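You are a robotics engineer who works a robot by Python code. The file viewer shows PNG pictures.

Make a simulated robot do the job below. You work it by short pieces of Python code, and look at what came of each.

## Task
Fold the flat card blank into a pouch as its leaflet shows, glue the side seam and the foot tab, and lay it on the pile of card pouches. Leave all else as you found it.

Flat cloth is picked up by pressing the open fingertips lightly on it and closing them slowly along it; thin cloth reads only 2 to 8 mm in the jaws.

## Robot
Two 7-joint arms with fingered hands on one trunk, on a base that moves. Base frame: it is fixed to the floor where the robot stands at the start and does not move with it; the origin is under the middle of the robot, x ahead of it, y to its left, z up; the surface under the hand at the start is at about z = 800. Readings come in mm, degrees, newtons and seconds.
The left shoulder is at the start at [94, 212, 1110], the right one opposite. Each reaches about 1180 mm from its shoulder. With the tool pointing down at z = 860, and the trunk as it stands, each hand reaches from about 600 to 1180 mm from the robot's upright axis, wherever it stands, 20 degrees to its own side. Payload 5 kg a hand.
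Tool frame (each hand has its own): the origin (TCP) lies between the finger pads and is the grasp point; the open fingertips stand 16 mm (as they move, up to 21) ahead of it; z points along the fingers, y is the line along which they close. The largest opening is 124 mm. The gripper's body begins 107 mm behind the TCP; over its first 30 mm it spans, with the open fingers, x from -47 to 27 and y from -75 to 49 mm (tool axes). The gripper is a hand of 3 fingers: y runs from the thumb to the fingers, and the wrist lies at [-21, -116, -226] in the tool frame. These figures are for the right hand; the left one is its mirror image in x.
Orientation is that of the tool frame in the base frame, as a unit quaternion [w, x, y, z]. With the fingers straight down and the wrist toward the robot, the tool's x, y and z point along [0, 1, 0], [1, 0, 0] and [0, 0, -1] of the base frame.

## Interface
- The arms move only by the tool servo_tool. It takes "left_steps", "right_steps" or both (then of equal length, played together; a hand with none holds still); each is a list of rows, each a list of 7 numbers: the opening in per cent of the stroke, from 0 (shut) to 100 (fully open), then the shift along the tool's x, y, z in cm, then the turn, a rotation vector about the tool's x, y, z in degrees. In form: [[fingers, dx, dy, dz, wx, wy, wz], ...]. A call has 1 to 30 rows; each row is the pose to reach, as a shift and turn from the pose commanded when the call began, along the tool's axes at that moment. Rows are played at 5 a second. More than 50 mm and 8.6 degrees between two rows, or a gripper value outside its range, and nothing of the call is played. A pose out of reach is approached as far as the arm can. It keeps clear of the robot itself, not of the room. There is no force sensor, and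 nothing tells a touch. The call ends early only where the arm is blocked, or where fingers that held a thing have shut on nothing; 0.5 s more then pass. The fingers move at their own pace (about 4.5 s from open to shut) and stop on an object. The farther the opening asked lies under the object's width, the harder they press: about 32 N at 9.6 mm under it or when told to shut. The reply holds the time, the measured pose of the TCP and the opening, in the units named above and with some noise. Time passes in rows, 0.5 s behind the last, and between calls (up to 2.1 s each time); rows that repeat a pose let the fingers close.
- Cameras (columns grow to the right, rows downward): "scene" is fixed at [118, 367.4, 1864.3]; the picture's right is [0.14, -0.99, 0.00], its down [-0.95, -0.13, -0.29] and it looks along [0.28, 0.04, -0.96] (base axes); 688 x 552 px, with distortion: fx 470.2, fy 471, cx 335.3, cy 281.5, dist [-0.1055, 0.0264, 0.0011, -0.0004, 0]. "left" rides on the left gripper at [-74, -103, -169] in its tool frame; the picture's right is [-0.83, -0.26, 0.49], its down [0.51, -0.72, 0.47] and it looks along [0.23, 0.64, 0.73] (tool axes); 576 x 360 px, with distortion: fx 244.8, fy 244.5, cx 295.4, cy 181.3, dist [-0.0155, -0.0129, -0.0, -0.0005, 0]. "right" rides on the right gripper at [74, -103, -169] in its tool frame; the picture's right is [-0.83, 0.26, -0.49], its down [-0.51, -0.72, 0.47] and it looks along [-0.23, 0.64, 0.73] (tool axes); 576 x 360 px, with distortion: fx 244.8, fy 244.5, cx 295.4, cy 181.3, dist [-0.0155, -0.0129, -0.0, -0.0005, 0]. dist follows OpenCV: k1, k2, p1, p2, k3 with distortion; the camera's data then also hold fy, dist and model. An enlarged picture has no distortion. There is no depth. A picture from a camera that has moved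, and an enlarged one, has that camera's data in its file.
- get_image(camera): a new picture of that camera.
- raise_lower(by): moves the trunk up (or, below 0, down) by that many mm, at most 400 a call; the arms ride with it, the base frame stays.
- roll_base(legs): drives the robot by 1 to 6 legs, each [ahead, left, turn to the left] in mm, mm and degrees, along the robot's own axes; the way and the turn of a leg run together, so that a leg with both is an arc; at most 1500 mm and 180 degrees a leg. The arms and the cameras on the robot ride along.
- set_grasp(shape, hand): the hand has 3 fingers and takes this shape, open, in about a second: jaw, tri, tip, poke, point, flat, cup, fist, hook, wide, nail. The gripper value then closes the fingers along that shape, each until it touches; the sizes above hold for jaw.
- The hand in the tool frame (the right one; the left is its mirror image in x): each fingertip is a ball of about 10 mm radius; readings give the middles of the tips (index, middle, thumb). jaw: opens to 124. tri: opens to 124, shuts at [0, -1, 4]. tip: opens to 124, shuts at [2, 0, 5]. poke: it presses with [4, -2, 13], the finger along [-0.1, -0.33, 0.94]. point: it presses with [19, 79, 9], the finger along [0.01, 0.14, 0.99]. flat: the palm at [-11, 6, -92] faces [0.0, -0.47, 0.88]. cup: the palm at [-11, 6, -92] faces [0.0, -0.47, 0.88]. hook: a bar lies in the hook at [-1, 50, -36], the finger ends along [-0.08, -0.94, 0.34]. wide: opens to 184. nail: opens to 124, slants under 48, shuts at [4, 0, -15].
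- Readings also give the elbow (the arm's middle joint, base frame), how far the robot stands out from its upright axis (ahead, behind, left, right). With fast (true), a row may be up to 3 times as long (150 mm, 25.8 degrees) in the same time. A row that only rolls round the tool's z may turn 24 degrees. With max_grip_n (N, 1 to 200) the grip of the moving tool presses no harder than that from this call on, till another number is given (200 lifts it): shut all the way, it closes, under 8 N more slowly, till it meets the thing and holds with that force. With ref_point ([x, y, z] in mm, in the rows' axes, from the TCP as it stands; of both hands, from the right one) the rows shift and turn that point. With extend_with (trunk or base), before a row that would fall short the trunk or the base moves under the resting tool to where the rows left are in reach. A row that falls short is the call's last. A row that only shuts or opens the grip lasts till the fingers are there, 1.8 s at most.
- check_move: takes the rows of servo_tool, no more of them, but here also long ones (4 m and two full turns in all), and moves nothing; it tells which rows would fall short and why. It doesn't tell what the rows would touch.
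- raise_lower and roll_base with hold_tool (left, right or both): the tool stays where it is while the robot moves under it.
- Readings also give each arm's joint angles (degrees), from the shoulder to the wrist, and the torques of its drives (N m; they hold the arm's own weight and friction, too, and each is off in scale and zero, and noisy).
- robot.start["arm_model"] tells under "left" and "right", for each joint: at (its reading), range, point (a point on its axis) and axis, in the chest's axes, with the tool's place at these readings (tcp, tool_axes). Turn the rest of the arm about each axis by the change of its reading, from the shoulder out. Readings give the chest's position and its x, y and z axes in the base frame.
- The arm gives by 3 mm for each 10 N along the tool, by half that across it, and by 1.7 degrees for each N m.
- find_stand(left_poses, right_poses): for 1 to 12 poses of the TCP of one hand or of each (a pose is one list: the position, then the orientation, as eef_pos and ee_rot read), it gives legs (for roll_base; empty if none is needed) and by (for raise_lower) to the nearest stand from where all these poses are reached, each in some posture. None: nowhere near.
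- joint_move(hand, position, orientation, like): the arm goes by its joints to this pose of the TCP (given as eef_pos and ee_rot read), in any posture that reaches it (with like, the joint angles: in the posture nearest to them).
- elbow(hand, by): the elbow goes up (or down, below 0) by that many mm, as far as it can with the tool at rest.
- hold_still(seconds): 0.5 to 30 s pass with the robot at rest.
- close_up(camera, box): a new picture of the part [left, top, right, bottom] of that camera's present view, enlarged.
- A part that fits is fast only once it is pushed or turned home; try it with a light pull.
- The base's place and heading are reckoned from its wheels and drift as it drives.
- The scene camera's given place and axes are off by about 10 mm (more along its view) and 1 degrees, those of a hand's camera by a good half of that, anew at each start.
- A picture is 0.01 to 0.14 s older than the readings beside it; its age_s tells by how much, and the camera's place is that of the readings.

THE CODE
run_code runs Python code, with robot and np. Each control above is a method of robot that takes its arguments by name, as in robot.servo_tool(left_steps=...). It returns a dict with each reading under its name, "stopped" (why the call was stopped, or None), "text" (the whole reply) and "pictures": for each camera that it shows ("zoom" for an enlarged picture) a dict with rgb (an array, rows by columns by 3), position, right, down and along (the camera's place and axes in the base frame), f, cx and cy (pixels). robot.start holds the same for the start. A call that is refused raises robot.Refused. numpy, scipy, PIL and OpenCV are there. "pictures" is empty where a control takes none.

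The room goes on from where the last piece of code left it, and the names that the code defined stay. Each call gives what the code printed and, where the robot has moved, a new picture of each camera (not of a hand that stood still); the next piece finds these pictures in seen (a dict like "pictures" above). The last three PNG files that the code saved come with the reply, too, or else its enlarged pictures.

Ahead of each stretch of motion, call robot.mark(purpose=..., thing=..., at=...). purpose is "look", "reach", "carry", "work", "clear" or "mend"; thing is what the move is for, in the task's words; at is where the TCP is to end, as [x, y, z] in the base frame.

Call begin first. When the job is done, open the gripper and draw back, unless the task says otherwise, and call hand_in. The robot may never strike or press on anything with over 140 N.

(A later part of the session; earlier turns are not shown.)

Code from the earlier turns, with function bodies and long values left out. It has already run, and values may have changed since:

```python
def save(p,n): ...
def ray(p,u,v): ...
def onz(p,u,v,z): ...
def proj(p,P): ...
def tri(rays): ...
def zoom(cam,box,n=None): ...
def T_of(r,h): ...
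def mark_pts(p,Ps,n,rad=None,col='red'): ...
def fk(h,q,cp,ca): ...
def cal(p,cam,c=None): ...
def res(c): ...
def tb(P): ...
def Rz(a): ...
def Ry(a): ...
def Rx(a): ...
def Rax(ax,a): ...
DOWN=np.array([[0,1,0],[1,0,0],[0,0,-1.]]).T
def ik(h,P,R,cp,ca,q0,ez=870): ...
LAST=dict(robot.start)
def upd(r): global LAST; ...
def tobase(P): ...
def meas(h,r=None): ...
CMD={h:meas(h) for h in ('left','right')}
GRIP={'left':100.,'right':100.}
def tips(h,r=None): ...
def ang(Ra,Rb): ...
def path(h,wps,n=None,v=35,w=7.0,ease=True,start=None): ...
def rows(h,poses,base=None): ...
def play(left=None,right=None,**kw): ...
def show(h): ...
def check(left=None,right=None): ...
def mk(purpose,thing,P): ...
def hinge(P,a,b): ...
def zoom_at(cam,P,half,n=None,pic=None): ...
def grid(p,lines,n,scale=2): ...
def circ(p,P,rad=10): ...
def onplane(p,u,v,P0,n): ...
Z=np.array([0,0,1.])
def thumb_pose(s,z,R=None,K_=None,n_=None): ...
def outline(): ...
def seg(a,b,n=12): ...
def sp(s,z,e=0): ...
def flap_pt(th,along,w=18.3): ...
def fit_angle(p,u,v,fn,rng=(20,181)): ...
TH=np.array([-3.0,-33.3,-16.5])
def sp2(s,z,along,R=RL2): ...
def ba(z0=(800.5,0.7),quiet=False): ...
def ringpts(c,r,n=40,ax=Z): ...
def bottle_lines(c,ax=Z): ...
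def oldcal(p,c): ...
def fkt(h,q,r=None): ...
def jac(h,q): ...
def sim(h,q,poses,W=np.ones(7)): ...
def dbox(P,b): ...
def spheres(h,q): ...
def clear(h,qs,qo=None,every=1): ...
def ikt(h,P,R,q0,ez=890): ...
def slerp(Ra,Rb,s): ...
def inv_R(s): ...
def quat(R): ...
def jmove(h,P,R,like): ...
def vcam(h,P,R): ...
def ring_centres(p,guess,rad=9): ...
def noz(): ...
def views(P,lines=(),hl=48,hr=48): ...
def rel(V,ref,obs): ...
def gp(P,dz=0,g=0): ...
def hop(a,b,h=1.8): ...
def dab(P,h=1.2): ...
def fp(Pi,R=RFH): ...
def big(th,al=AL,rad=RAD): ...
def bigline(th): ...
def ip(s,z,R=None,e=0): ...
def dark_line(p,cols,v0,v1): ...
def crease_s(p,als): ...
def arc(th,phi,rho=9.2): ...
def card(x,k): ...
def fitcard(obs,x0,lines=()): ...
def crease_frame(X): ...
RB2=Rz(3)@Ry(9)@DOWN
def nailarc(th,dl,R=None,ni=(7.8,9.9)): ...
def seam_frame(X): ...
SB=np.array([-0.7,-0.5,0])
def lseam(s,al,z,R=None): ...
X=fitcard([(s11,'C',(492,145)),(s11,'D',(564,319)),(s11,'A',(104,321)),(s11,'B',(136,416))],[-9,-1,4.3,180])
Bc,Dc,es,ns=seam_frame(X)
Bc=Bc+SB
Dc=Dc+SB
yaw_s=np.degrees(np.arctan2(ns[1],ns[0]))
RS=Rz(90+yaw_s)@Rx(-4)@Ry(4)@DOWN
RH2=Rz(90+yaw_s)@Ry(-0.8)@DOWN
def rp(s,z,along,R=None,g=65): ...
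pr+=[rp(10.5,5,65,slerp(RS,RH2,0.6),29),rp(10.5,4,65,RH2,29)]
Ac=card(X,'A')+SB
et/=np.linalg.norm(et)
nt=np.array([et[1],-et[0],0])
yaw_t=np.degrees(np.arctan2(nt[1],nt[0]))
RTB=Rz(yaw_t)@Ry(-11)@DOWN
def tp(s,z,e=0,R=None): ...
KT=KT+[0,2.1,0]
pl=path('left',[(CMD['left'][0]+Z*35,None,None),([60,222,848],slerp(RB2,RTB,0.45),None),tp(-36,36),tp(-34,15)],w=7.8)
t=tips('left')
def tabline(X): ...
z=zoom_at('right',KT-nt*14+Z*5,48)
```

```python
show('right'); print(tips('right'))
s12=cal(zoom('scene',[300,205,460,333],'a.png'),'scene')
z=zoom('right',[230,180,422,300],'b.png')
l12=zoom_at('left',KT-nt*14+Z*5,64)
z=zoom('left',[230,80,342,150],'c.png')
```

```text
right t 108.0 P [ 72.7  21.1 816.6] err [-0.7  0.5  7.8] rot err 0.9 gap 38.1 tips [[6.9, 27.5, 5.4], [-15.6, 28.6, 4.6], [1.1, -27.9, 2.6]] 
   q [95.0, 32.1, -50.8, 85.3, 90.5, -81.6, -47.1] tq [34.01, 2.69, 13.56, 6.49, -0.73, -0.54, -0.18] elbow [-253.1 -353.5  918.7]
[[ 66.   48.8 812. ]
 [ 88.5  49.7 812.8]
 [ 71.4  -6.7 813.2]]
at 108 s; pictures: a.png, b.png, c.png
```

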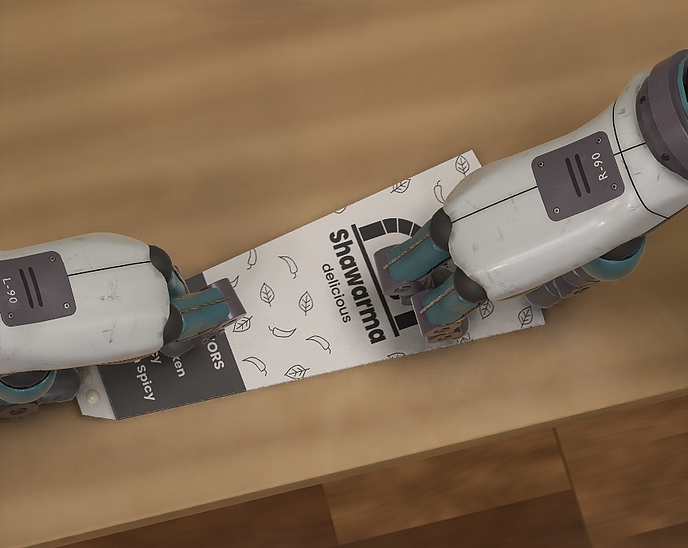

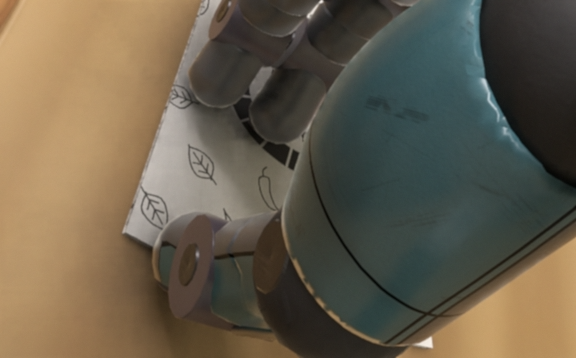

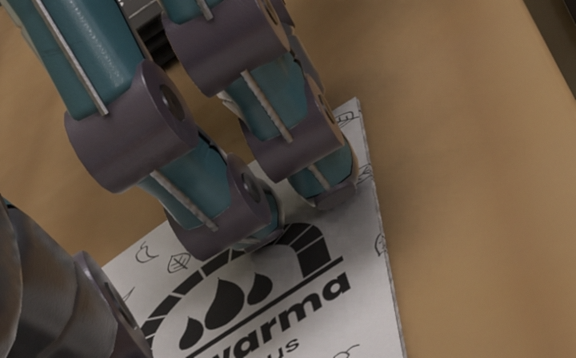

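```python
X=fitcard([(s12,'C',(472,150)),(s12,'D',(544,323)),(s12,'B',(115,420))],X)
Bc,Dc,es,ns=seam_frame(X); Bc=Bc+SB; Dc=Dc+SB; Ac=card(X,'A')+SB
Al,Bl=tb(onz(l12,168.5,251,800.3)),tb(onz(l12,438,115,800.3)); print(Ac,Al,Bc,Bl)
KT=(Al+Bl)/2; KT[2]=800
t=tips('left'); print((t[2]-KT)@nt,(t[2]-KT)@et,t[2][2])
mk('mend','foot tab',tp(-32,13)[0])
r=play(left=[tp(-26,17.5),tp(-32,17),tp(-32,12.8)])
t=tips('left'); print((t[2]-KT)@nt,(t[2]-KT)@et,t[2][2])
l13=zoom_at('left',KT-nt*14+Z*5,64); grid(l13,[([Al,Bl],'lime'),(circ(l13,t[2],10.7),'red')],'a.png',2)
z=zoom_at('scene',KT-nt*14+Z*5,57); grid(z,tabline(X)+[(circ(z,t[2],10.7),'red')],'b.png',1)
z=zoom_at('right',KT-nt*14+Z*5,48,'c.png')
```

```text
card [-10.58, 10.13, 5.0, 180.0] res [-0.6  0.5 -0.3  0.2  0.9 -0.6  0. ]
[112.2 247.1 800.1] [111.8 249.4 800.3] [ 55.5 241.1 800.2] [ 55.1 244.3 800.3]
-20.032347967889265 -0.1403614471666774 814.7265095024779
left t 109.1 P [ 85.4 241.9 803.8] err [-1.5 -1.5  0.8] rot err 0.1 gap 44.6 tips [[-2.9, 33.2, -13.7], [13.4, -3.8, -56.2], [-2.6, -33.2, -15.9]] 
   q [86.8, 36.7, -39.8, 83.2, 95.1, -79.5, -54.0] tq [42.12, 9.32, 14.4, 10.85, 1.42, 0.71, 0.24] elbow [-298.8  569.2  884.5]
-30.472362881650017 -1.1734525991552056 813.0047394213542
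at 109 s; pictures: scene, left, a.png, b.png, c.png
```

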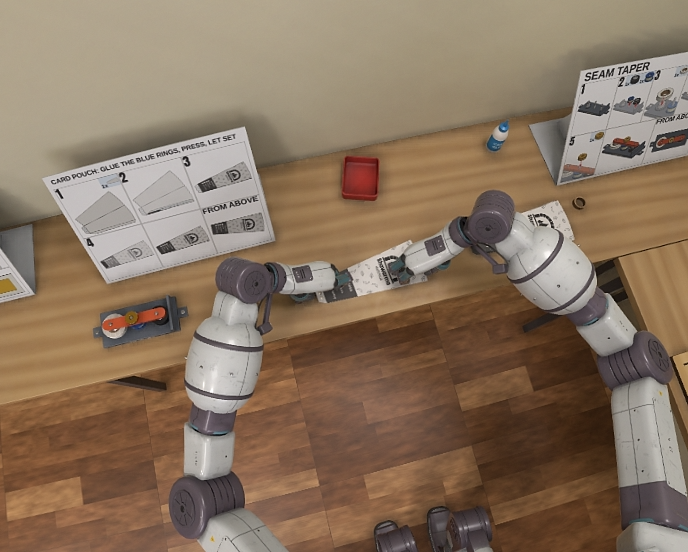

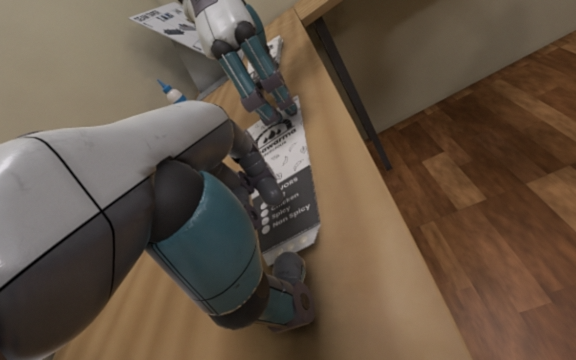

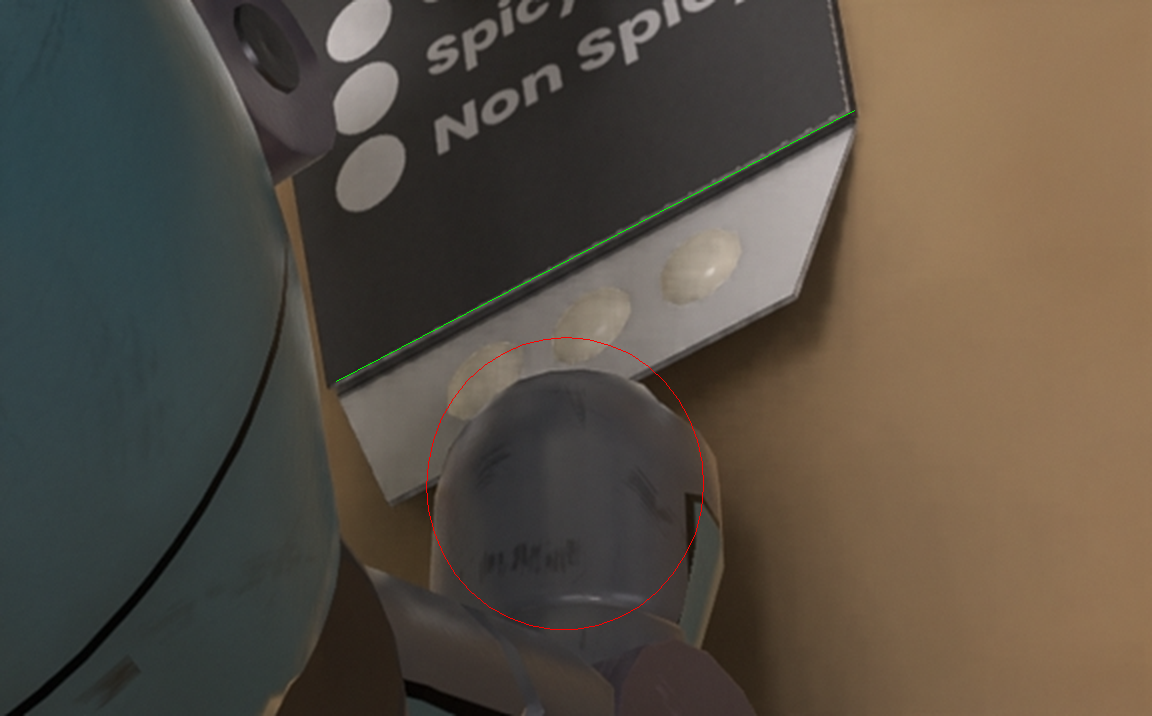

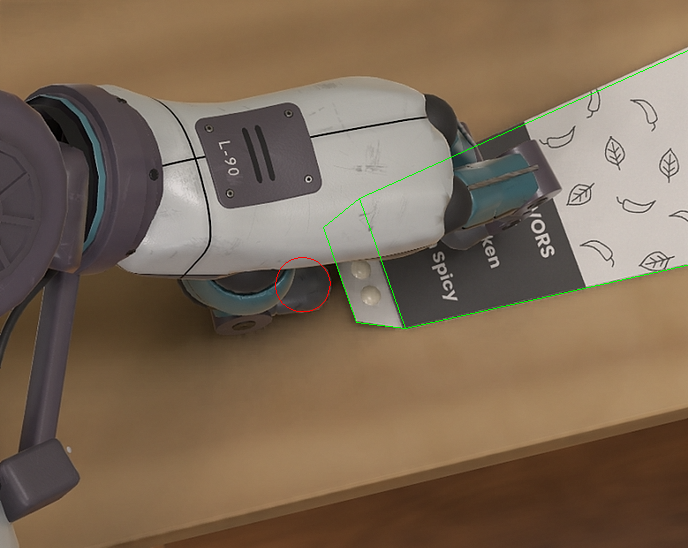

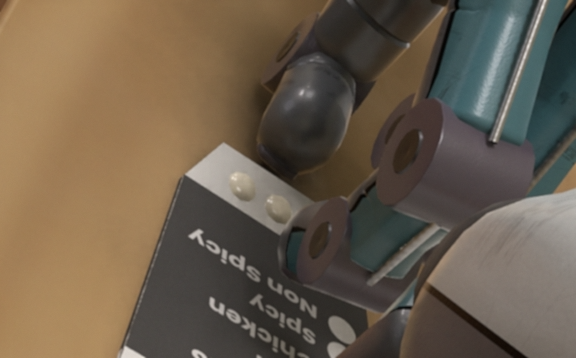

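```python
V=dict(left=l13,scene=zoom_at('scene',KT-nt*14+Z*5,57),right=zoom_at('right',KT-nt*14+Z*5,48))
T2=card(X,'T2')+SB
d=rel(V,T2,dict(left=((287,255),(398.5,147.5)),scene=((304,289),(355,323)),right=((303,128),(224,143))))
print('ball s',d@nt-17.8,'z',d[2]+4.4)
d2=rel(V,T2,dict(left=((427.5,62),(398.5,147.5)),scene=((403.5,329),(355,323)),right=((183,178),(224,143)))); print(d2@nt,d2@et,d2[2]); save(V['right'],'a.png')
```

```text
rel [16.9 16.7  7.9] res [ 0.9 -0.2 -0.3 -0.8  0.2 -0.1]
ball s -32.66881472575686 z 12.297833386855565
rel [ -5.8 -18.2  -4.5] res [-0.2 -0.  -0.   0.2  0.   0.1]
17.468640112148012 -7.722385765477014 -4.454766146488114
at 109 s; pictures: a.png
```

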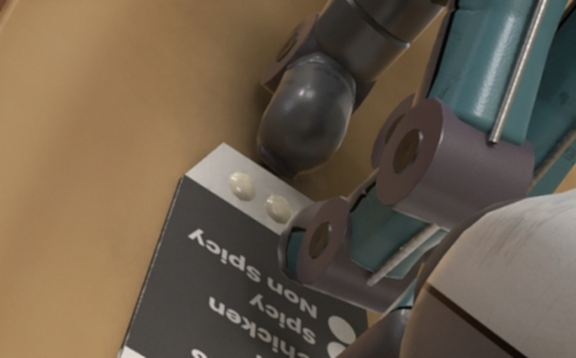

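```python
mk('work','foot tab',tp(4,8)[0])
r=play(left=[tp(*x) for x in [(-28,12.4),(-24.5,12.3),(-23,12.8),(-21.7,15.2),(-20.4,17.6),(-17.8,20.8)]])
t=tips('left'); print((t[2]-KT)@nt,(t[2]-KT)@et,t[2][2])
V=views(KT-nt*10+Z*8,[([Al,Bl],'lime')],hl=64)
```

```text
left t 111.4 P [ 87.7 227.2 812.4] err [-0.7 -2.   1.4] rot err 0.1 gap 44.1 tips [[-2.9, 33.2, -13.7], [13.4, -3.8, -56.2], [-2.6, -33.2, -15.9]] 
   q [87.6, 35.7, -40.1, 83.5, 94.4, -79.5, -52.6] tq [41.1, 7.95, 14.34, 10.81, 1.39, 0.86, 0.2] elbow [-294.7  562.   886.5]
-15.651254947700036 -0.4757591246634181 821.6068541718741
at 112 s; pictures: scene, left, a.png, b.png, c.png
```

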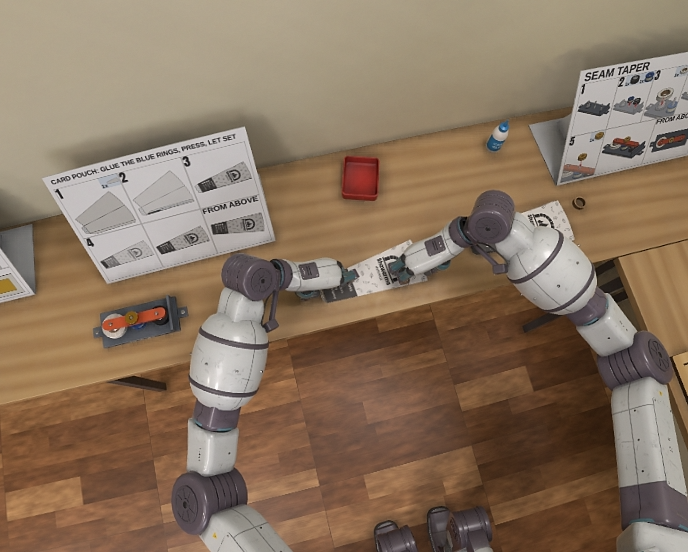

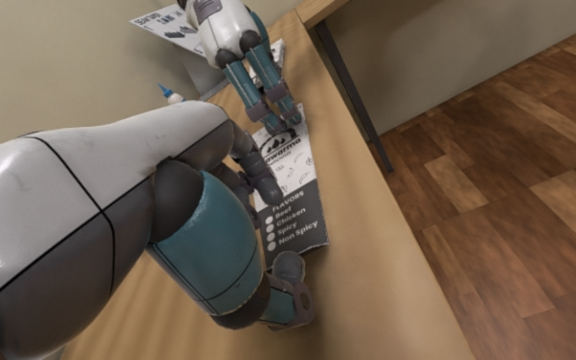

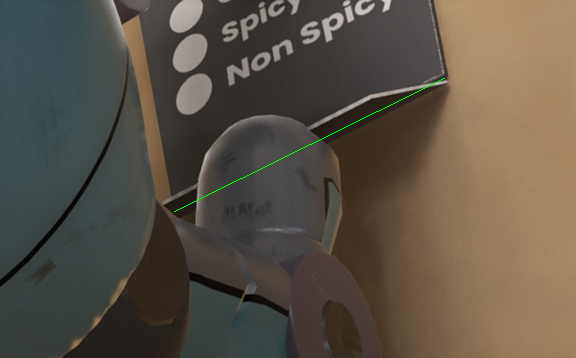

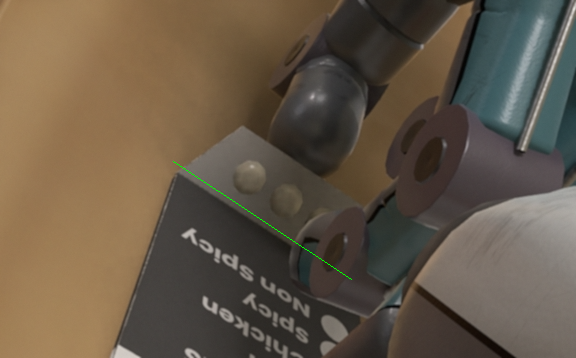

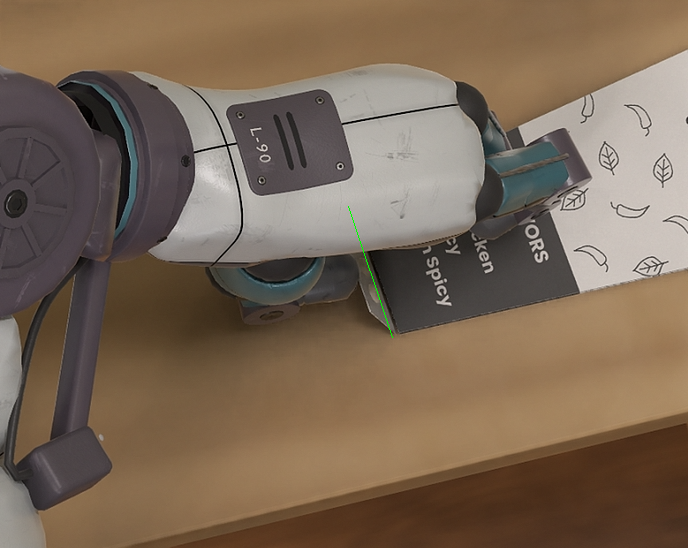

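```python
r=play(left=[tp(*x) for x in [(-15.3,22.6),(-12.2,23.4),(-8.6,22.8),(-3.4,20.5),(0,17.5),(2,14),(2.5,10),(2.5,6),(2.5,6),(2.5,6),(2.5,6,4),(2.5,6,8),(2.5,6,12),(2.5,6,16),(2.5,6,19)]])
T_TABP=LAST['clock']
t=tips('left'); print((t[2]-KT)@nt,(t[2]-KT)@et,t[2][2])
V=views(KT+nt*5+Z*3,[([Al,Bl],'lime')],hl=64)
```

```text
left t 114.9 P [108.7 208.8 803.4] err [-0.7 -2.3  7.2] rot err 0.5 gap 45.3 tips [[-2.9, 33.2, -13.7], [13.4, -3.8, -56.2], [-3.9, -32.8, -15.9]] 
   q [89.1, 32.5, -41.1, 79.3, 92.5, -79.3, -53.5] tq [36.78, 8.51, 10.1, 6.87, -0.83, 0.92, -0.27] elbow [-274.3  539.6  887.2]
5.3956236693247535 17.059609851112892 813.0436523759721
at 115 s; pictures: scene, left, a.png, b.png, c.png
```

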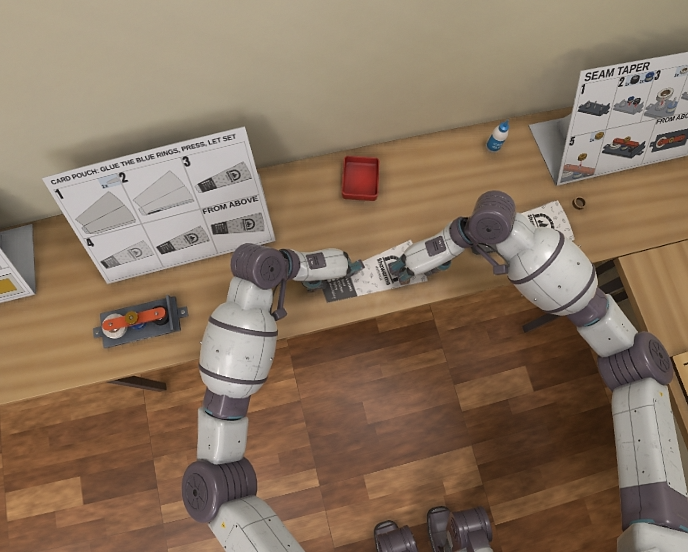

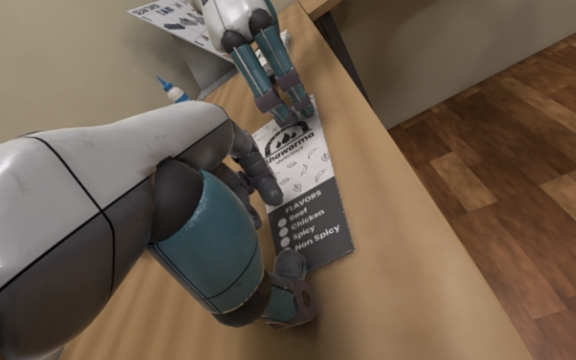

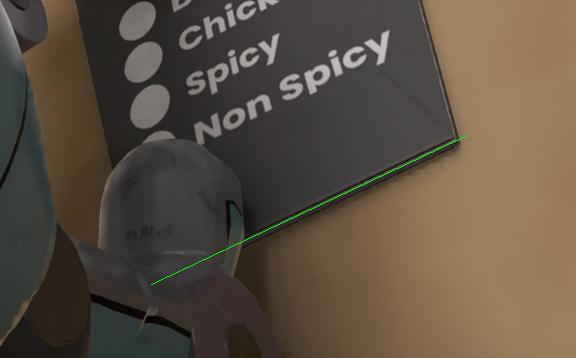

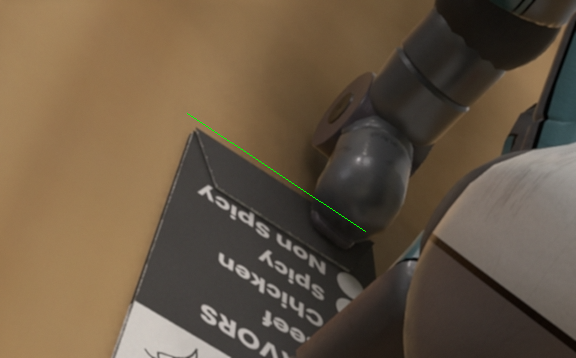

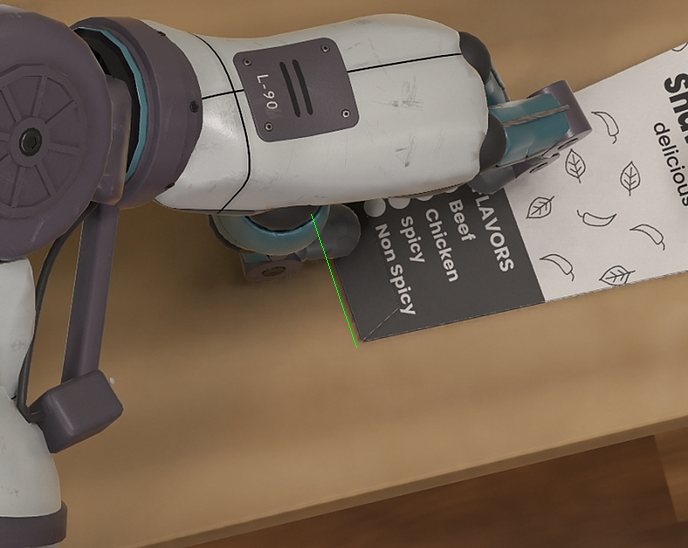

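```python
RTC=Rz(-112)@Ry(-11)@DOWN
E_=[15,11,7,3,-1,-5,-9,-13,-16,-18,-16,-12,-8,-4,0,2]
pl=[tp(2.5,6,e,slerp(RTB,RTC,(i+1)/len(E_))) for i,e in enumerate(E_)]+[tp(2.5,5,2,RTC)]
ql=sim('left',LAST['left_joint angles'],pl); clear('left',ql[-1:])
r=play(left=pl)
t=tips('left'); print((t[2]-KT)@nt,(t[2]-KT)@et,t[2][2])
s13=cal(zoom('scene',[300,205,460,333],'a.png'),'scene')
```

```text
0 [ 93.  28. -44.  70. 101. -97. -77.] elb [-250.  506.  904.] 17 wrist-leaf1 | 46 knuck-knuck
left t 118.8 P [ 75.5 208.7 803. ] err [ 0.4 -1.6  7.8] rot err 0.7 gap 46.7 tips [[-2.9, 33.2, -13.7], [13.4, -3.8, -56.2], [-2.6, -32.2, -16.5]] 
   q [93.5, 28.3, -44.2, 70.9, 100.9, -97.4, -76.0] tq [37.76, 6.14, 9.43, 7.09, -0.62, 1.06, -0.42] elbow [-247.8  506.9  905.3]
5.311208247324034 1.985993839001798 813.453512401239
at 119 s; pictures: scene, left, a.png
```

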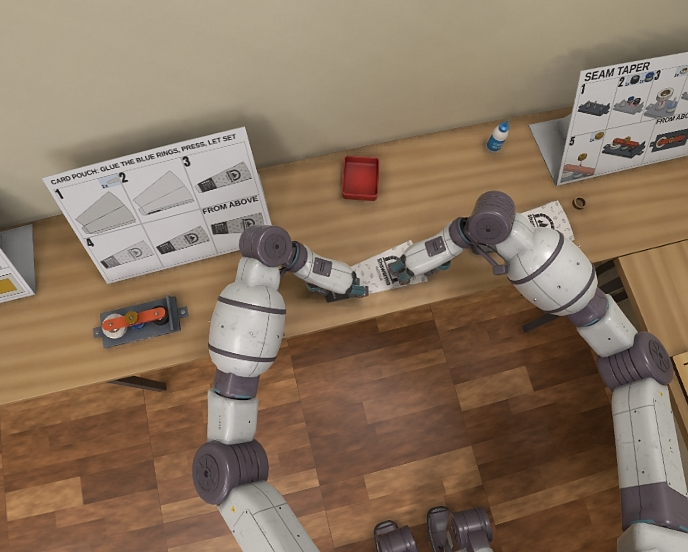

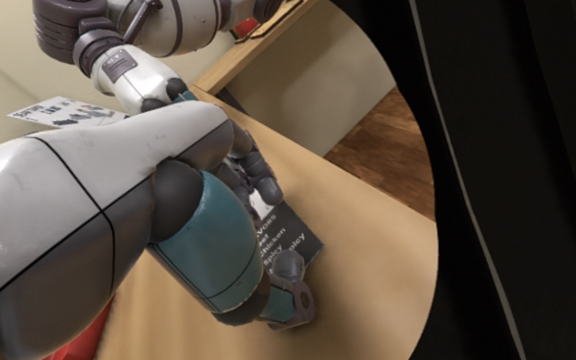

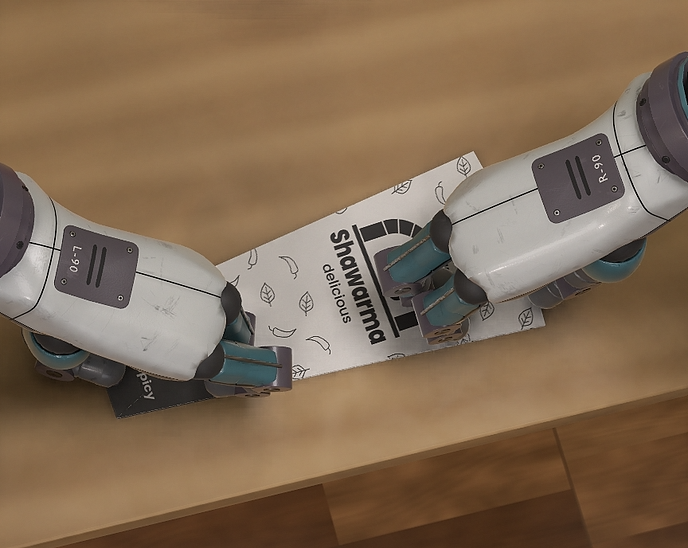

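```python
def camgap(h,q):
    P,R,p=fkt(h,q); c=spheres(h,q)['cam'][0]; wv=p[4]-p[5]; wv/=np.linalg.norm(wv); w=c-p[5]; return round(w@wv),round(np.linalg.norm(w-wv*(w@wv)))
print(camgap('left',LAST['left_joint angles']))
X=fitcard([(s13,'C',(474,151)),(s13,'D',(545,324)),(s13,'B',(116,418))],X)
Bc,Dc,es,ns=seam_frame(X); Bc=Bc+SB; Dc=Dc+SB; Ac,em,nm=crease_frame(X); Ac=Ac+SB; Cc=card(X,'C')+SB; yaw_m=np.degrees(np.arctan2(nm[1],nm[0])); print(Ac,Cc,yaw_m)
RTD=Rz(-102)@Ry(-11)@DOWN
pl=[tp(2.5,5,2,slerp(RTC,RTD,s)) for s in (0.25,0.6,0.9,1)]
ql=sim('left',LAST['left_joint angles'],pl); print(camgap('left',ql[-1]))
RM=Rz(88)@Rx(-5)@Ry(5)@DOWN
def mp(s,z,along,g=45): return (Cc*[1,1,0]+Z*800+em*along+nm*s+Z*z-RM@np.array([8.1,g*0.62+9.3,5.2]),RM,g)
pr=path('right',[(CMD['right'][0]+[0,-1,22],None,33),mp(-10,30,90),mp(-3.5,24,155),mp(-3.5,14,160)],n=9)+[mp(-3.5,z,a) for z,a in [(8,159),(6,153),(6,140),(6,125),(6,110),(6,95),(6,80),(6,65),(6,50),(6,35),(6,20),(6,9),(12,7)]]
qr=sim('right',LAST['right_joint angles'],pr); clear('right',qr[6:11],ql,every=2); print(camgap('right',qr[8]),camgap('right',qr[-1]),camgap('right',LAST['right_joint angles']))
FL=[((-3,33,-14),11),((-3,58,-26),15),((-3,78,-45),17),((13,-4,-56),11),((13,25,-40),15),((13,55,-30),17),((-8,50,-80),16),((16,50,-80),16),((30,45,-85),10),((-3,-33,-16),12)]
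FR=[((8,37,5),11),((8,50,-20),15),((8,68,-42),17),((-16,37,5),11),((-16,75,-40),17),((8,50,-80),16),((-16,50,-80),16),((22,40,-88),10)]
print(min(np.linalg.norm(pl[-1][0]+RTD@np.array(a)-p[0]-p[1]@np.array(b))-ra-rb for p in pr for a,ra in FL for b,rb in FR))
```

```text
(103, 33)
card [-10.51, 9.36, 4.63, 180.0] res [-0.5  0.2 -0.2  0.2  0.6 -0.4  0. ]
[113.1 246.3 800.1] [163.4   5.1 800.1] 11.774366741795811
(97, 47)
0 [103.  21. -56.  74.  81. -81. -45.] elb [-199. -264.  958.] 67 knuck-table | 10 knuck-palm2
2 [102.  19. -57.  74.  80. -80. -44.] elb [-197. -250.  952.] 54 knuck-table | -8 knuck-palm2
4 [102.  20. -57.  74.  80. -79. -45.] elb [-199. -254.  948.] 46 knuck-table | -2 knuck-knuck
(72, 80) (85, 67) (77, 75)
-8.376151095726541
at 119 s; pictures: none, as the robot has not moved
```

```python
RTD=Rz(-92)@Ry(-11)@DOWN
pl=[tp(2.5,5,1,slerp(RTC,RTD,s)) for s in (0.15,0.45,0.75,1)]
ql=sim('left',LAST['left_joint angles'],pl); print(camgap('left',ql[-1]))
def hh(pL,pR): return min(np.linalg.norm(pL[0]+pL[1]@np.array(a)-pR[0]-pR[1]@np.array(b))-ra-rb for a,ra in FL for b,rb in FR)
a0=max(a for a in range(60,165,2) if all(hh(pl[-1],mp(-3.5,z,b))>12 for z in (8,24) for b in range(60,a+1,4))); print(a0)
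pr=path('right',[(CMD['right'][0]+[0,-1,22],None,33),mp(-12,28,a0-15),mp(-3.5,14,a0)],n=7)+[mp(-3.5,8,a0-1)]+[mp(-3.5,6,a) for a in np.linspace(a0-6,9,9)]
pr+=path('right',[mp(-6,26,8),rp(10.5,26,70,g=45),rp(10.5,14,78,g=45)],n=6,start=pr[-1])+[rp(10.5,8,78,g=45),rp(10.5,6,78,g=45)]
print(min(hh(pl[min(i,3)],p) for i,p in enumerate(pr)),len(pr))
mk('work','long fold of the pouch',pr[-1][0])
r=play(pl,pr)
z=cal(zoom('scene',[300,205,460,333]),'scene'); grid(z,[([card(X,k) for k in ['A','C','D','B','A']],'lime')],'a.png',1)
```

```text
(88, 63)
106
-5.779216374209838 25
left t 124.1 P [ 86.8 207.1 804.1] err [ 0.4 -1.4  8.9] rot err 0.9 gap 47.2 tips [[-2.9, 33.2, -13.7], [13.4, -3.8, -56.2], [-5.7, -39.1, -16.6]] 
   q [89.7, 32.6, -42.6, 79.3, 96.3, -83.4, -59.7] tq [31.14, 9.44, 8.05, 6.65, -0.16, -1.05, 0.19] elbow [-275.1  541.1  895.4]
right t 124.1 P [ 71.3  36.5 819.4] err [-1.4  0.9  5.1] rot err 0.9 gap 55.5 tips [[8.2, 35.2, 5.4], [-16.2, 37.0, 5.1], [-0.6, -39.3, 3.6]] 
   q [96.7, 31.5, -53.9, 88.7, 84.9, -80.6, -43.8] tq [37.2, 1.55, 15.17, 5.58, -0.38, -0.12, -0.12] elbow [-240.8 -346.5  930.4]
at 124 s; pictures: scene, right, left, a.png
```

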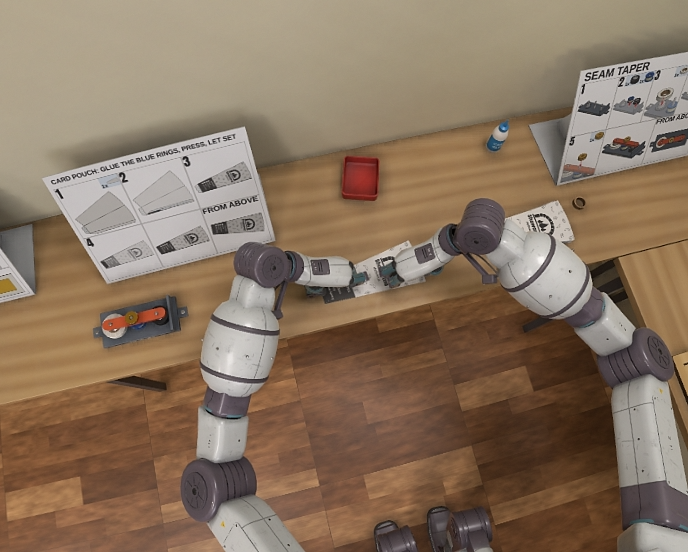

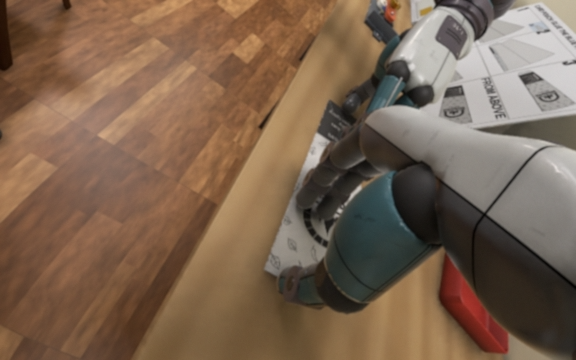

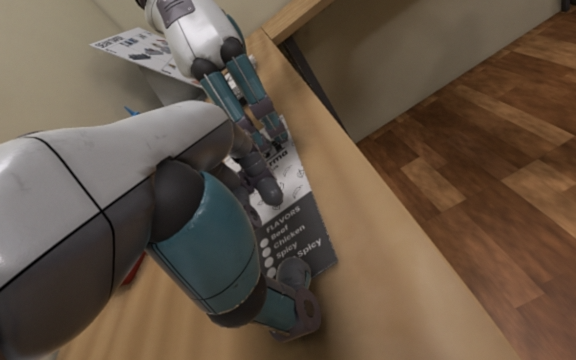

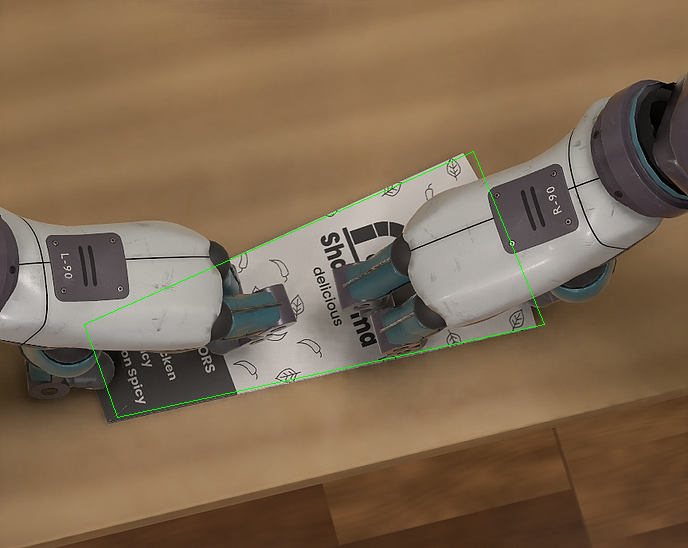

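```python
mk('work','side seam and foot tab, held while the glue sets',rp(10.5,8,78,g=45)[0])
r=play([tp(2.5,7.5,1,RTD),tp(2.5,9.5,1,RTD)],[rp(10.5,7,78,g=45),rp(10.5,7.5,78,g=45)])
r=upd(robot.hold_still(seconds=5)); show('left'); show('right')
z=cal(zoom('scene',[300,205,460,333]),'scene'); grid(z,[([card(X,k) for k in ['A','C','D','B','A']],'lime')],'a.png',1)
z=zoom('left',[235,200,395,300],'b.png'); z=zoom('right',[290,80,386,140],'c.png')
```

```text
left t 124.7 P [ 88.2 207.4 805.4] err [ 1.8 -1.1  5.7] rot err 0.6 gap 47.0 tips [[-2.9, 33.2, -13.7], [13.4, -3.8, -56.2], [-5.7, -39.9, -17.0]] 
   q [89.7, 32.6, -42.4, 79.4, 96.4, -83.4, -59.6] tq [36.73, 9.87, 11.44, 7.96, 0.4, -0.47, 0.15] elbow [-275.1  541.1  895.4]
right t 124.7 P [ 71.6  36.5 819.7] err [-1.1  0.9  3.9] rot err 0.7 gap 54.9 tips [[8.4, 37.3, 4.5], [-16.2, 37.0, 5.1], [-0.6, -39.3, 3.6]] 
   q [96.9, 31.4, -53.9, 88.4, 85.0, -81.0, -43.7] tq [39.34, 0.92, 17.76, 7.22, -0.25, -0.04, 0.1] elbow [-241.5 -348.5  930.3]
left t 129.7 P [ 88.1 207.2 805.2] err [ 1.7 -1.4  5.5] rot err 0.5 gap 47.0 tips [[-2.9, 33.2, -13.7], [13.4, -3.8, -56.2], [-6.0, -40.7, -17.6]] 
   q [89.6, 32.7, -42.3, 79.4, 96.5, -83.4, -59.5] tq [36.54, 8.89, 10.74, 8.18, 0.31, -0.12, 0.11] elbow [-274.3  542.7  890.1]
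right t 129.7 P [ 71.5  36.6 819.6] err [-1.2  1.1  3.8] rot err 0.6 gap 56.2 tips [[8.0, 37.6, 5.4], [-16.2, 37.0, 5.1], [0.1, -39.1, 3.6]] 
   q [96.9, 31.4, -54.0, 88.5, 85.0, -81.0, -43.7] tq [40.19, 0.99, 16.98, 5.49, -0.19, -0.22, 0.29] elbow [-241.5 -348.5  930.3]
at 130 s; pictures: scene, a.png, b.png, c.png
```

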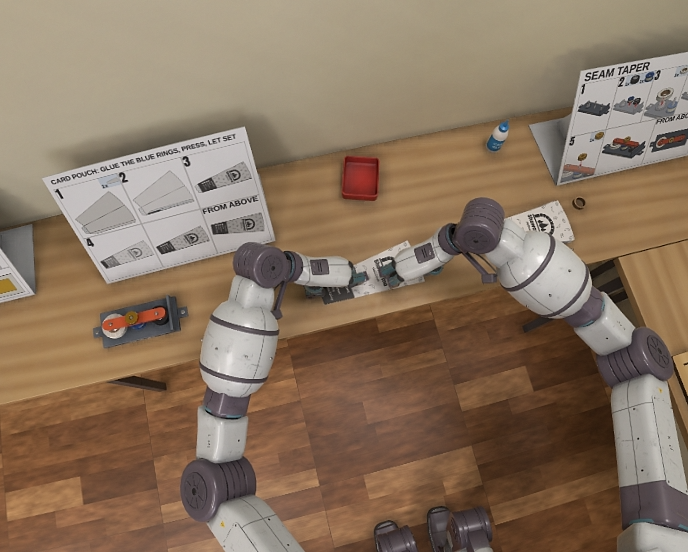

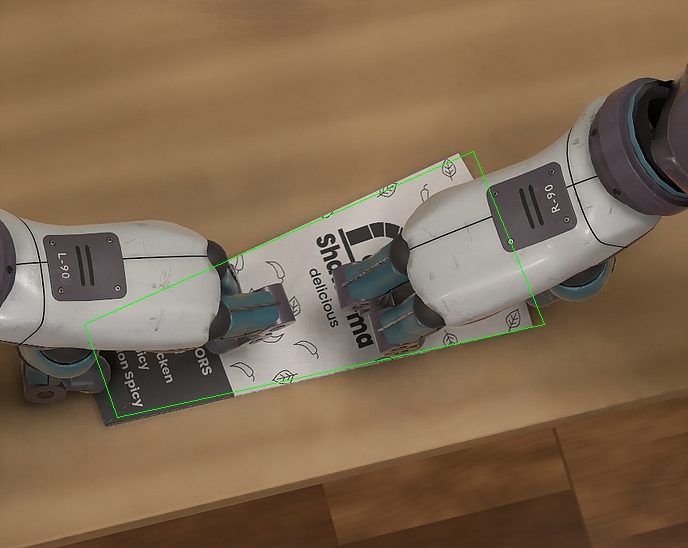

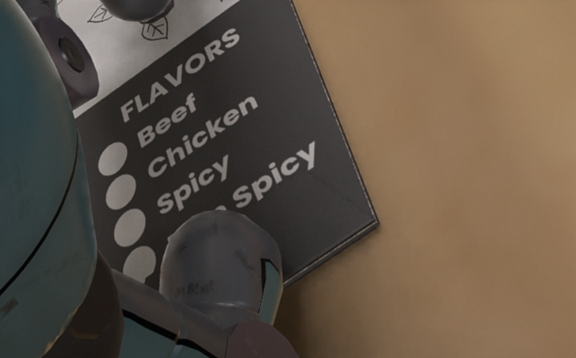

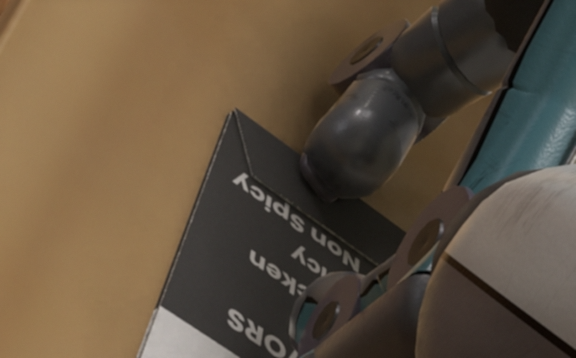

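```python
r=play([tp(2.5,11.8,1,RTD)],[rp(10.5,9,78,g=45)])
r=upd(robot.hold_still(seconds=15)); show('left'); show('right')
z=cal(zoom('scene',[300,205,460,333]),'scene'); grid(z,[([card(X,k) for k in ['A','C','D','B','A']],'lime')],'a.png',1)
z=zoom('right',[290,80,386,140],'b.png')
zp2=cal(zoom('scene',[460,180,585,280],'c.png'),'scene')
```

```text
left t 130.4 P [ 87.9 207.  805.5] err [ 1.5 -1.5  3.5] rot err 0.3 gap 47.0 tips [[-2.9, 33.2, -13.7], [13.4, -3.8, -56.2], [-6.0, -40.7, -17.6]] 
   q [89.6, 32.7, -42.2, 79.5, 96.6, -83.4, -59.5] tq [37.9, 8.76, 11.99, 8.67, 0.7, -0.02, 0.11] elbow [-274.3  542.7  890.1]
right t 130.4 P [ 71.8  36.9 821.9] err [-0.9  1.4  4.6] rot err 0.6 gap 55.3 tips [[8.3, 38.2, 5.4], [-16.2, 37.0, 5.1], [0.1, -39.1, 3.6]] 
   q [96.9, 31.5, -53.9, 88.6, 85.0, -81.0, -43.6] tq [40.45, 2.71, 16.89, 6.63, -0.29, -0.16, 0.16] elbow [-245.5 -347.1  929.3]
left t 145.4 P [ 87.1 205.7 805.6] err [ 0.7 -2.8  3.6] rot err 0.3 gap 47.0 tips [[-2.9, 33.2, -13.7], [13.4, -3.8, -56.2], [-6.0, -43.1, -16.5]] 
   q [89.6, 32.7, -42.2, 79.5, 96.6, -83.4, -59.3] tq [38.37, 8.72, 12.01, 8.74, 0.52, 0.3, -0.01] elbow [-274.3  542.7  890.1]
right t 145.4 P [ 72.3  36.8 821.7] err [-0.4  1.3  4.4] rot err 0.5 gap 55.5 tips [[8.3, 36.5, 4.7], [-16.2, 37.0, 5.1], [0.1, -39.1, 3.6]] 
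   q [96.9, 31.4, -54.0, 88.5, 84.9, -81.1, -43.6] tq [41.05, 1.32, 18.37, 6.34, 0.14, 0.03, -0.18] elbow [-245.5 -347.1  929.3]
at 145 s; pictures: scene, a.png, b.png, c.png
```

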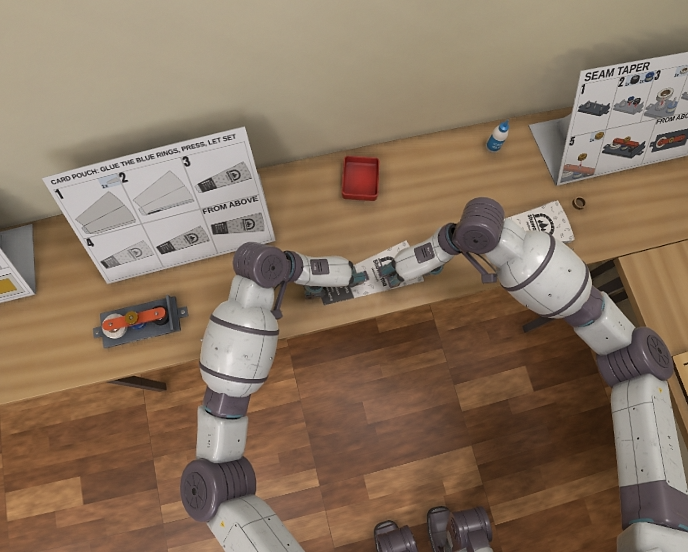

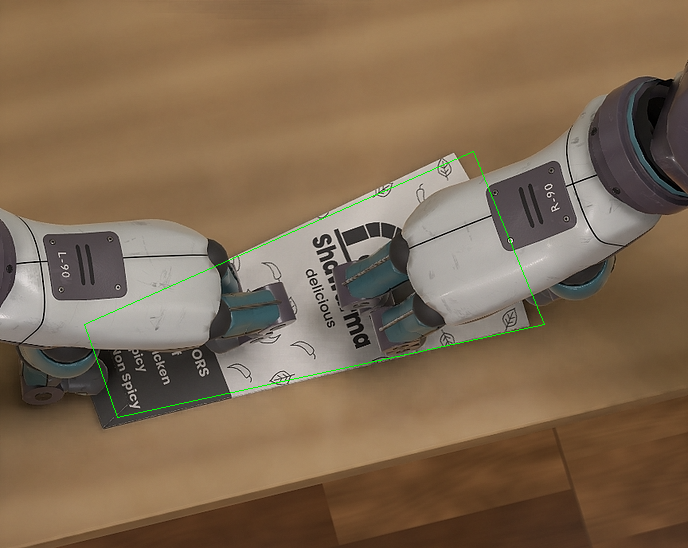

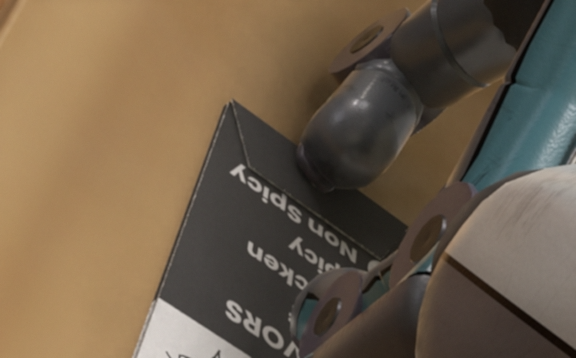

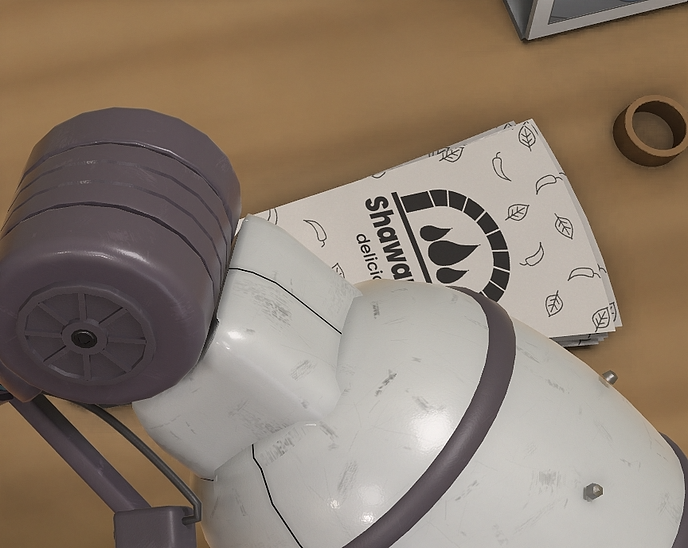

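```python
PLW=np.array([115,390,850.]); RLW=Rz(-50)@Rx(-15)@Ry(-30)@DOWN
c=vcam('left',PLW,RLW); print(tb(c['position']),[proj(c,tobase(p)).round() for p in ([83,255,800],[55,110,800],[145,110,800],[120,-270,820])])
pl=path('left',[(CMD['left'][0]+[0,3,24],None,40),(PLW,RLW,66)])
clear('left',sim('left',LAST['left_joint angles'],pl),every=3)
mk('clear','foot tab',PLW)
r=play(left=pl)
z=zoom('right',[280,40,440,140],'a.png')
z=zoom_at('left',np.array([83,245,800.]),64,'b.png')
s14=cal(zoom('scene',[300,205,460,333],'c.png'),'scene')
```

```text
[-32.6 492.9 960.8] [array([396., 200.]), array([453., 148.]), array([391., 152.]), array([457.,  83.])]
0 [ 90.  33. -42.  80.  97. -84. -58.] elb [-274.  543.  899.] 58 wrist-leaf1 | 27 knuck-knuck
3 [ 84.  39. -35.  85.  99. -74. -47.] elb [-319.  584.  882.] 77 thb-table | 85 knuck-knuck
6 [ 76.  45. -27.  87. 102. -63. -38.] elb [-377.  629.  870.] 69 knuck-leaf1 | 190 knuck-knuck
8 [ 72.  48. -23.  85. 104. -58. -36.] elb [-405.  648.  869.] 57 knuck-leaf1 | 259 knuck-knuck
left t 148.1 P [115.8 389.4 851.5] err [ 0.8 -0.6  1.5] rot err 0.4 gap 81.5 tips [[0.0, 50.8, 4.8], [13.4, -3.8, -56.2], [0.6, -52.6, 4.1]] 
   q [72.2, 47.9, -22.2, 85.8, 103.5, -58.8, -35.3] tq [35.33, 19.95, 14.79, 11.75, 1.4, 1.02, 0.19] elbow [-401.8  648.6  867.4]
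at 148 s; pictures: scene, left, a.png, b.png, c.png
```

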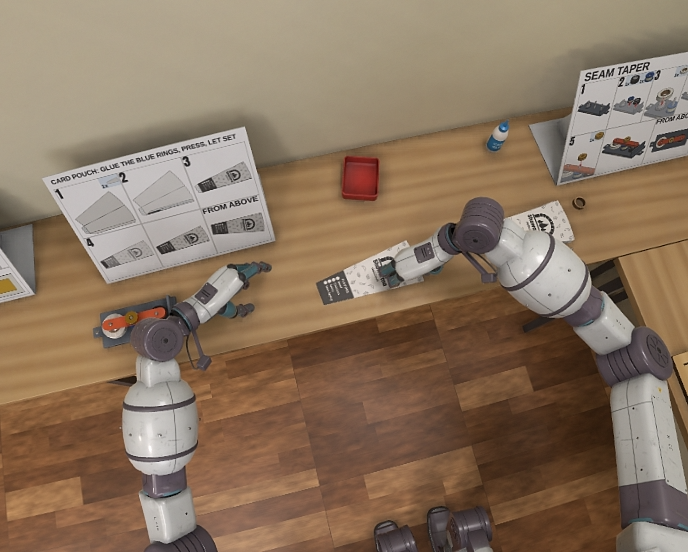

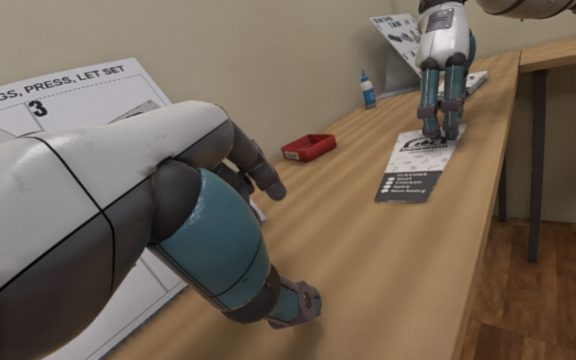

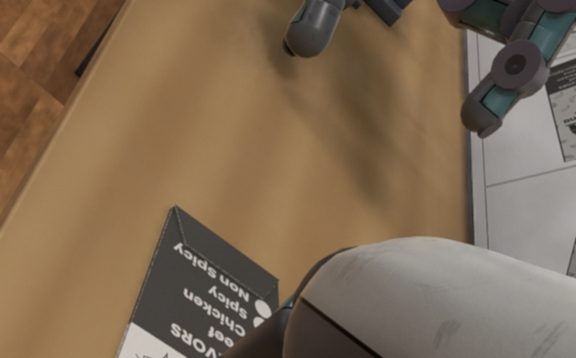

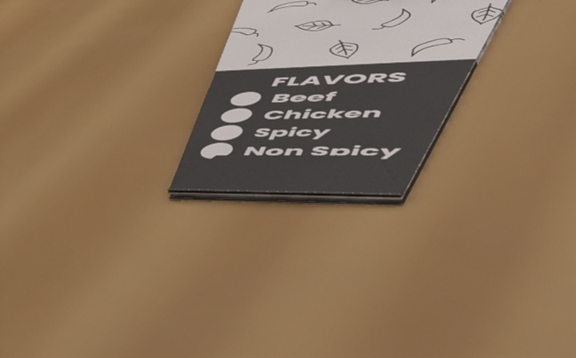

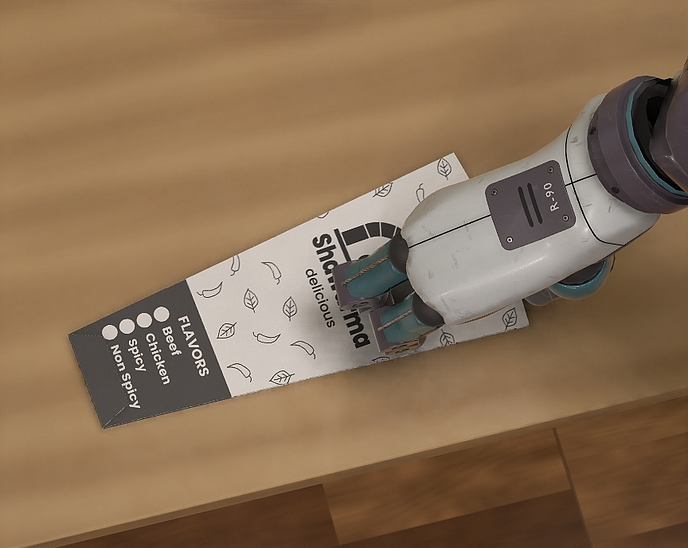

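```python
X=fitcard([(s14,'C',(454,152)),(s14,'D',(529,325)),(s14,'B',(104,429)),(s14,'A',(69,334))],X)
def pouch_frame(X):
    F=(card(X,'A')+card(X,'B'))/2+SB; M=(card(X,'C')+card(X,'D'))/2+SB; e=F-M; e[2]=0; L=np.linalg.norm(e); e/=L; n=np.array([e[1],-e[0],0])
    F[2]=M[2]=800; return F,M,e,n,np.degrees(np.arctan2(n[1],n[0]))
F,M,ep,np_,yp=pouch_frame(X); print(F,M,yp)
XG=42; wG=57+XG*53/244; print(wG)
RP=Rz(yp+3)@Ry(1.0)@DOWN
P0=F-ep*XG+np_*1+Z*15
pr=path('right',[(CMD['right'][0]+[0,2,28],None,50),([85,130,858],slerp(RS,RP,0.55),62),(P0+Z*24,RP,66)],w=7.8)
qr=sim('right',LAST['right_joint angles'],pr); clear('right',qr,every=3)
def sweep(g,z=0): return (M+Rz(g)@(P0-np_*9-M)+Z*z,Rz(g)@RP,66)
qs=sim('right',qr[-1],[sweep(g) for g in range(0,50,6)]); clear('right',qs,every=4); print(camgap('right',qs[-1]))
mk('reach','pouch',P0)
r=play(right=pr)
s15=cal(zoom('scene',[300,205,460,333],'a.png'),'scene')
z=zoom('left',[350,110,510,210],'b.png')
```

```text
card [-11.63, 18.92, 6.04, 180.0] res [-0.1  0.5  0.1 -0.4 -0.1 -0.7  0.1  0.5  0. ]
[ 80.6 252.6 800. ] [110.5   9.6 800. ] 7.019826236871038
66.12295081967213
0 [ 98.  31. -54.  89.  85. -82. -43.] elb [-238. -345.  938.] 68 knuck-table | 256 knuck-knuck
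3 [ 99.  31. -54.  94.  76. -78. -20.] elb [-235. -341.  940.] 87 knuck-table | 225 knuck-knuck
6 [ 99.  26. -57.  96.  60. -77.   8.] elb [-220. -306.  935.] 91 knuck-table | 178 knuck-knuck
9 [ 99.  21. -59.  97.  45. -84.  34.] elb [-206. -260.  926.] 87 knuck-table | 146 knuck-knuck
12 [ 99.  14. -61.  95.  34. -91.  53.] elb [-196. -207.  916.] 73 knuck-table | 123 knuck-knuck
0 [ 97.  15. -62.  96.  33. -90.  54.] elb [-204. -212.  902.] 49 knuck-table | 129 knuck-knuck
4 [ 94.  24. -61. 109.  45. -83.  36.] elb [-233. -290.  894.] 49 knuck-table | 162 knuck-knuck
8 [ 92.  35. -59. 116.  62. -75.  12.] elb [-273. -371.  903.] 55 knuck-table | 237 knuck-knuck
(-11, 107)
right t 151.1 P [ 86.1 211.9 838. ] err [-0.6  0.8 -1. ] rot err 0.2 gap 80.7 tips [[9.6, 50.1, 5.9], [-15.8, 49.5, 4.8], [-0.1, -51.5, 4.1]] 
   q [98.4, 13.9, -60.8, 94.8, 33.7, -91.7, 52.9] tq [44.45, -5.84, 20.92, 10.99, -1.06, 0.42, 0.22] elbow [-194.6 -206.3  913. ]
at 151 s; pictures: scene, right, a.png, b.png
```

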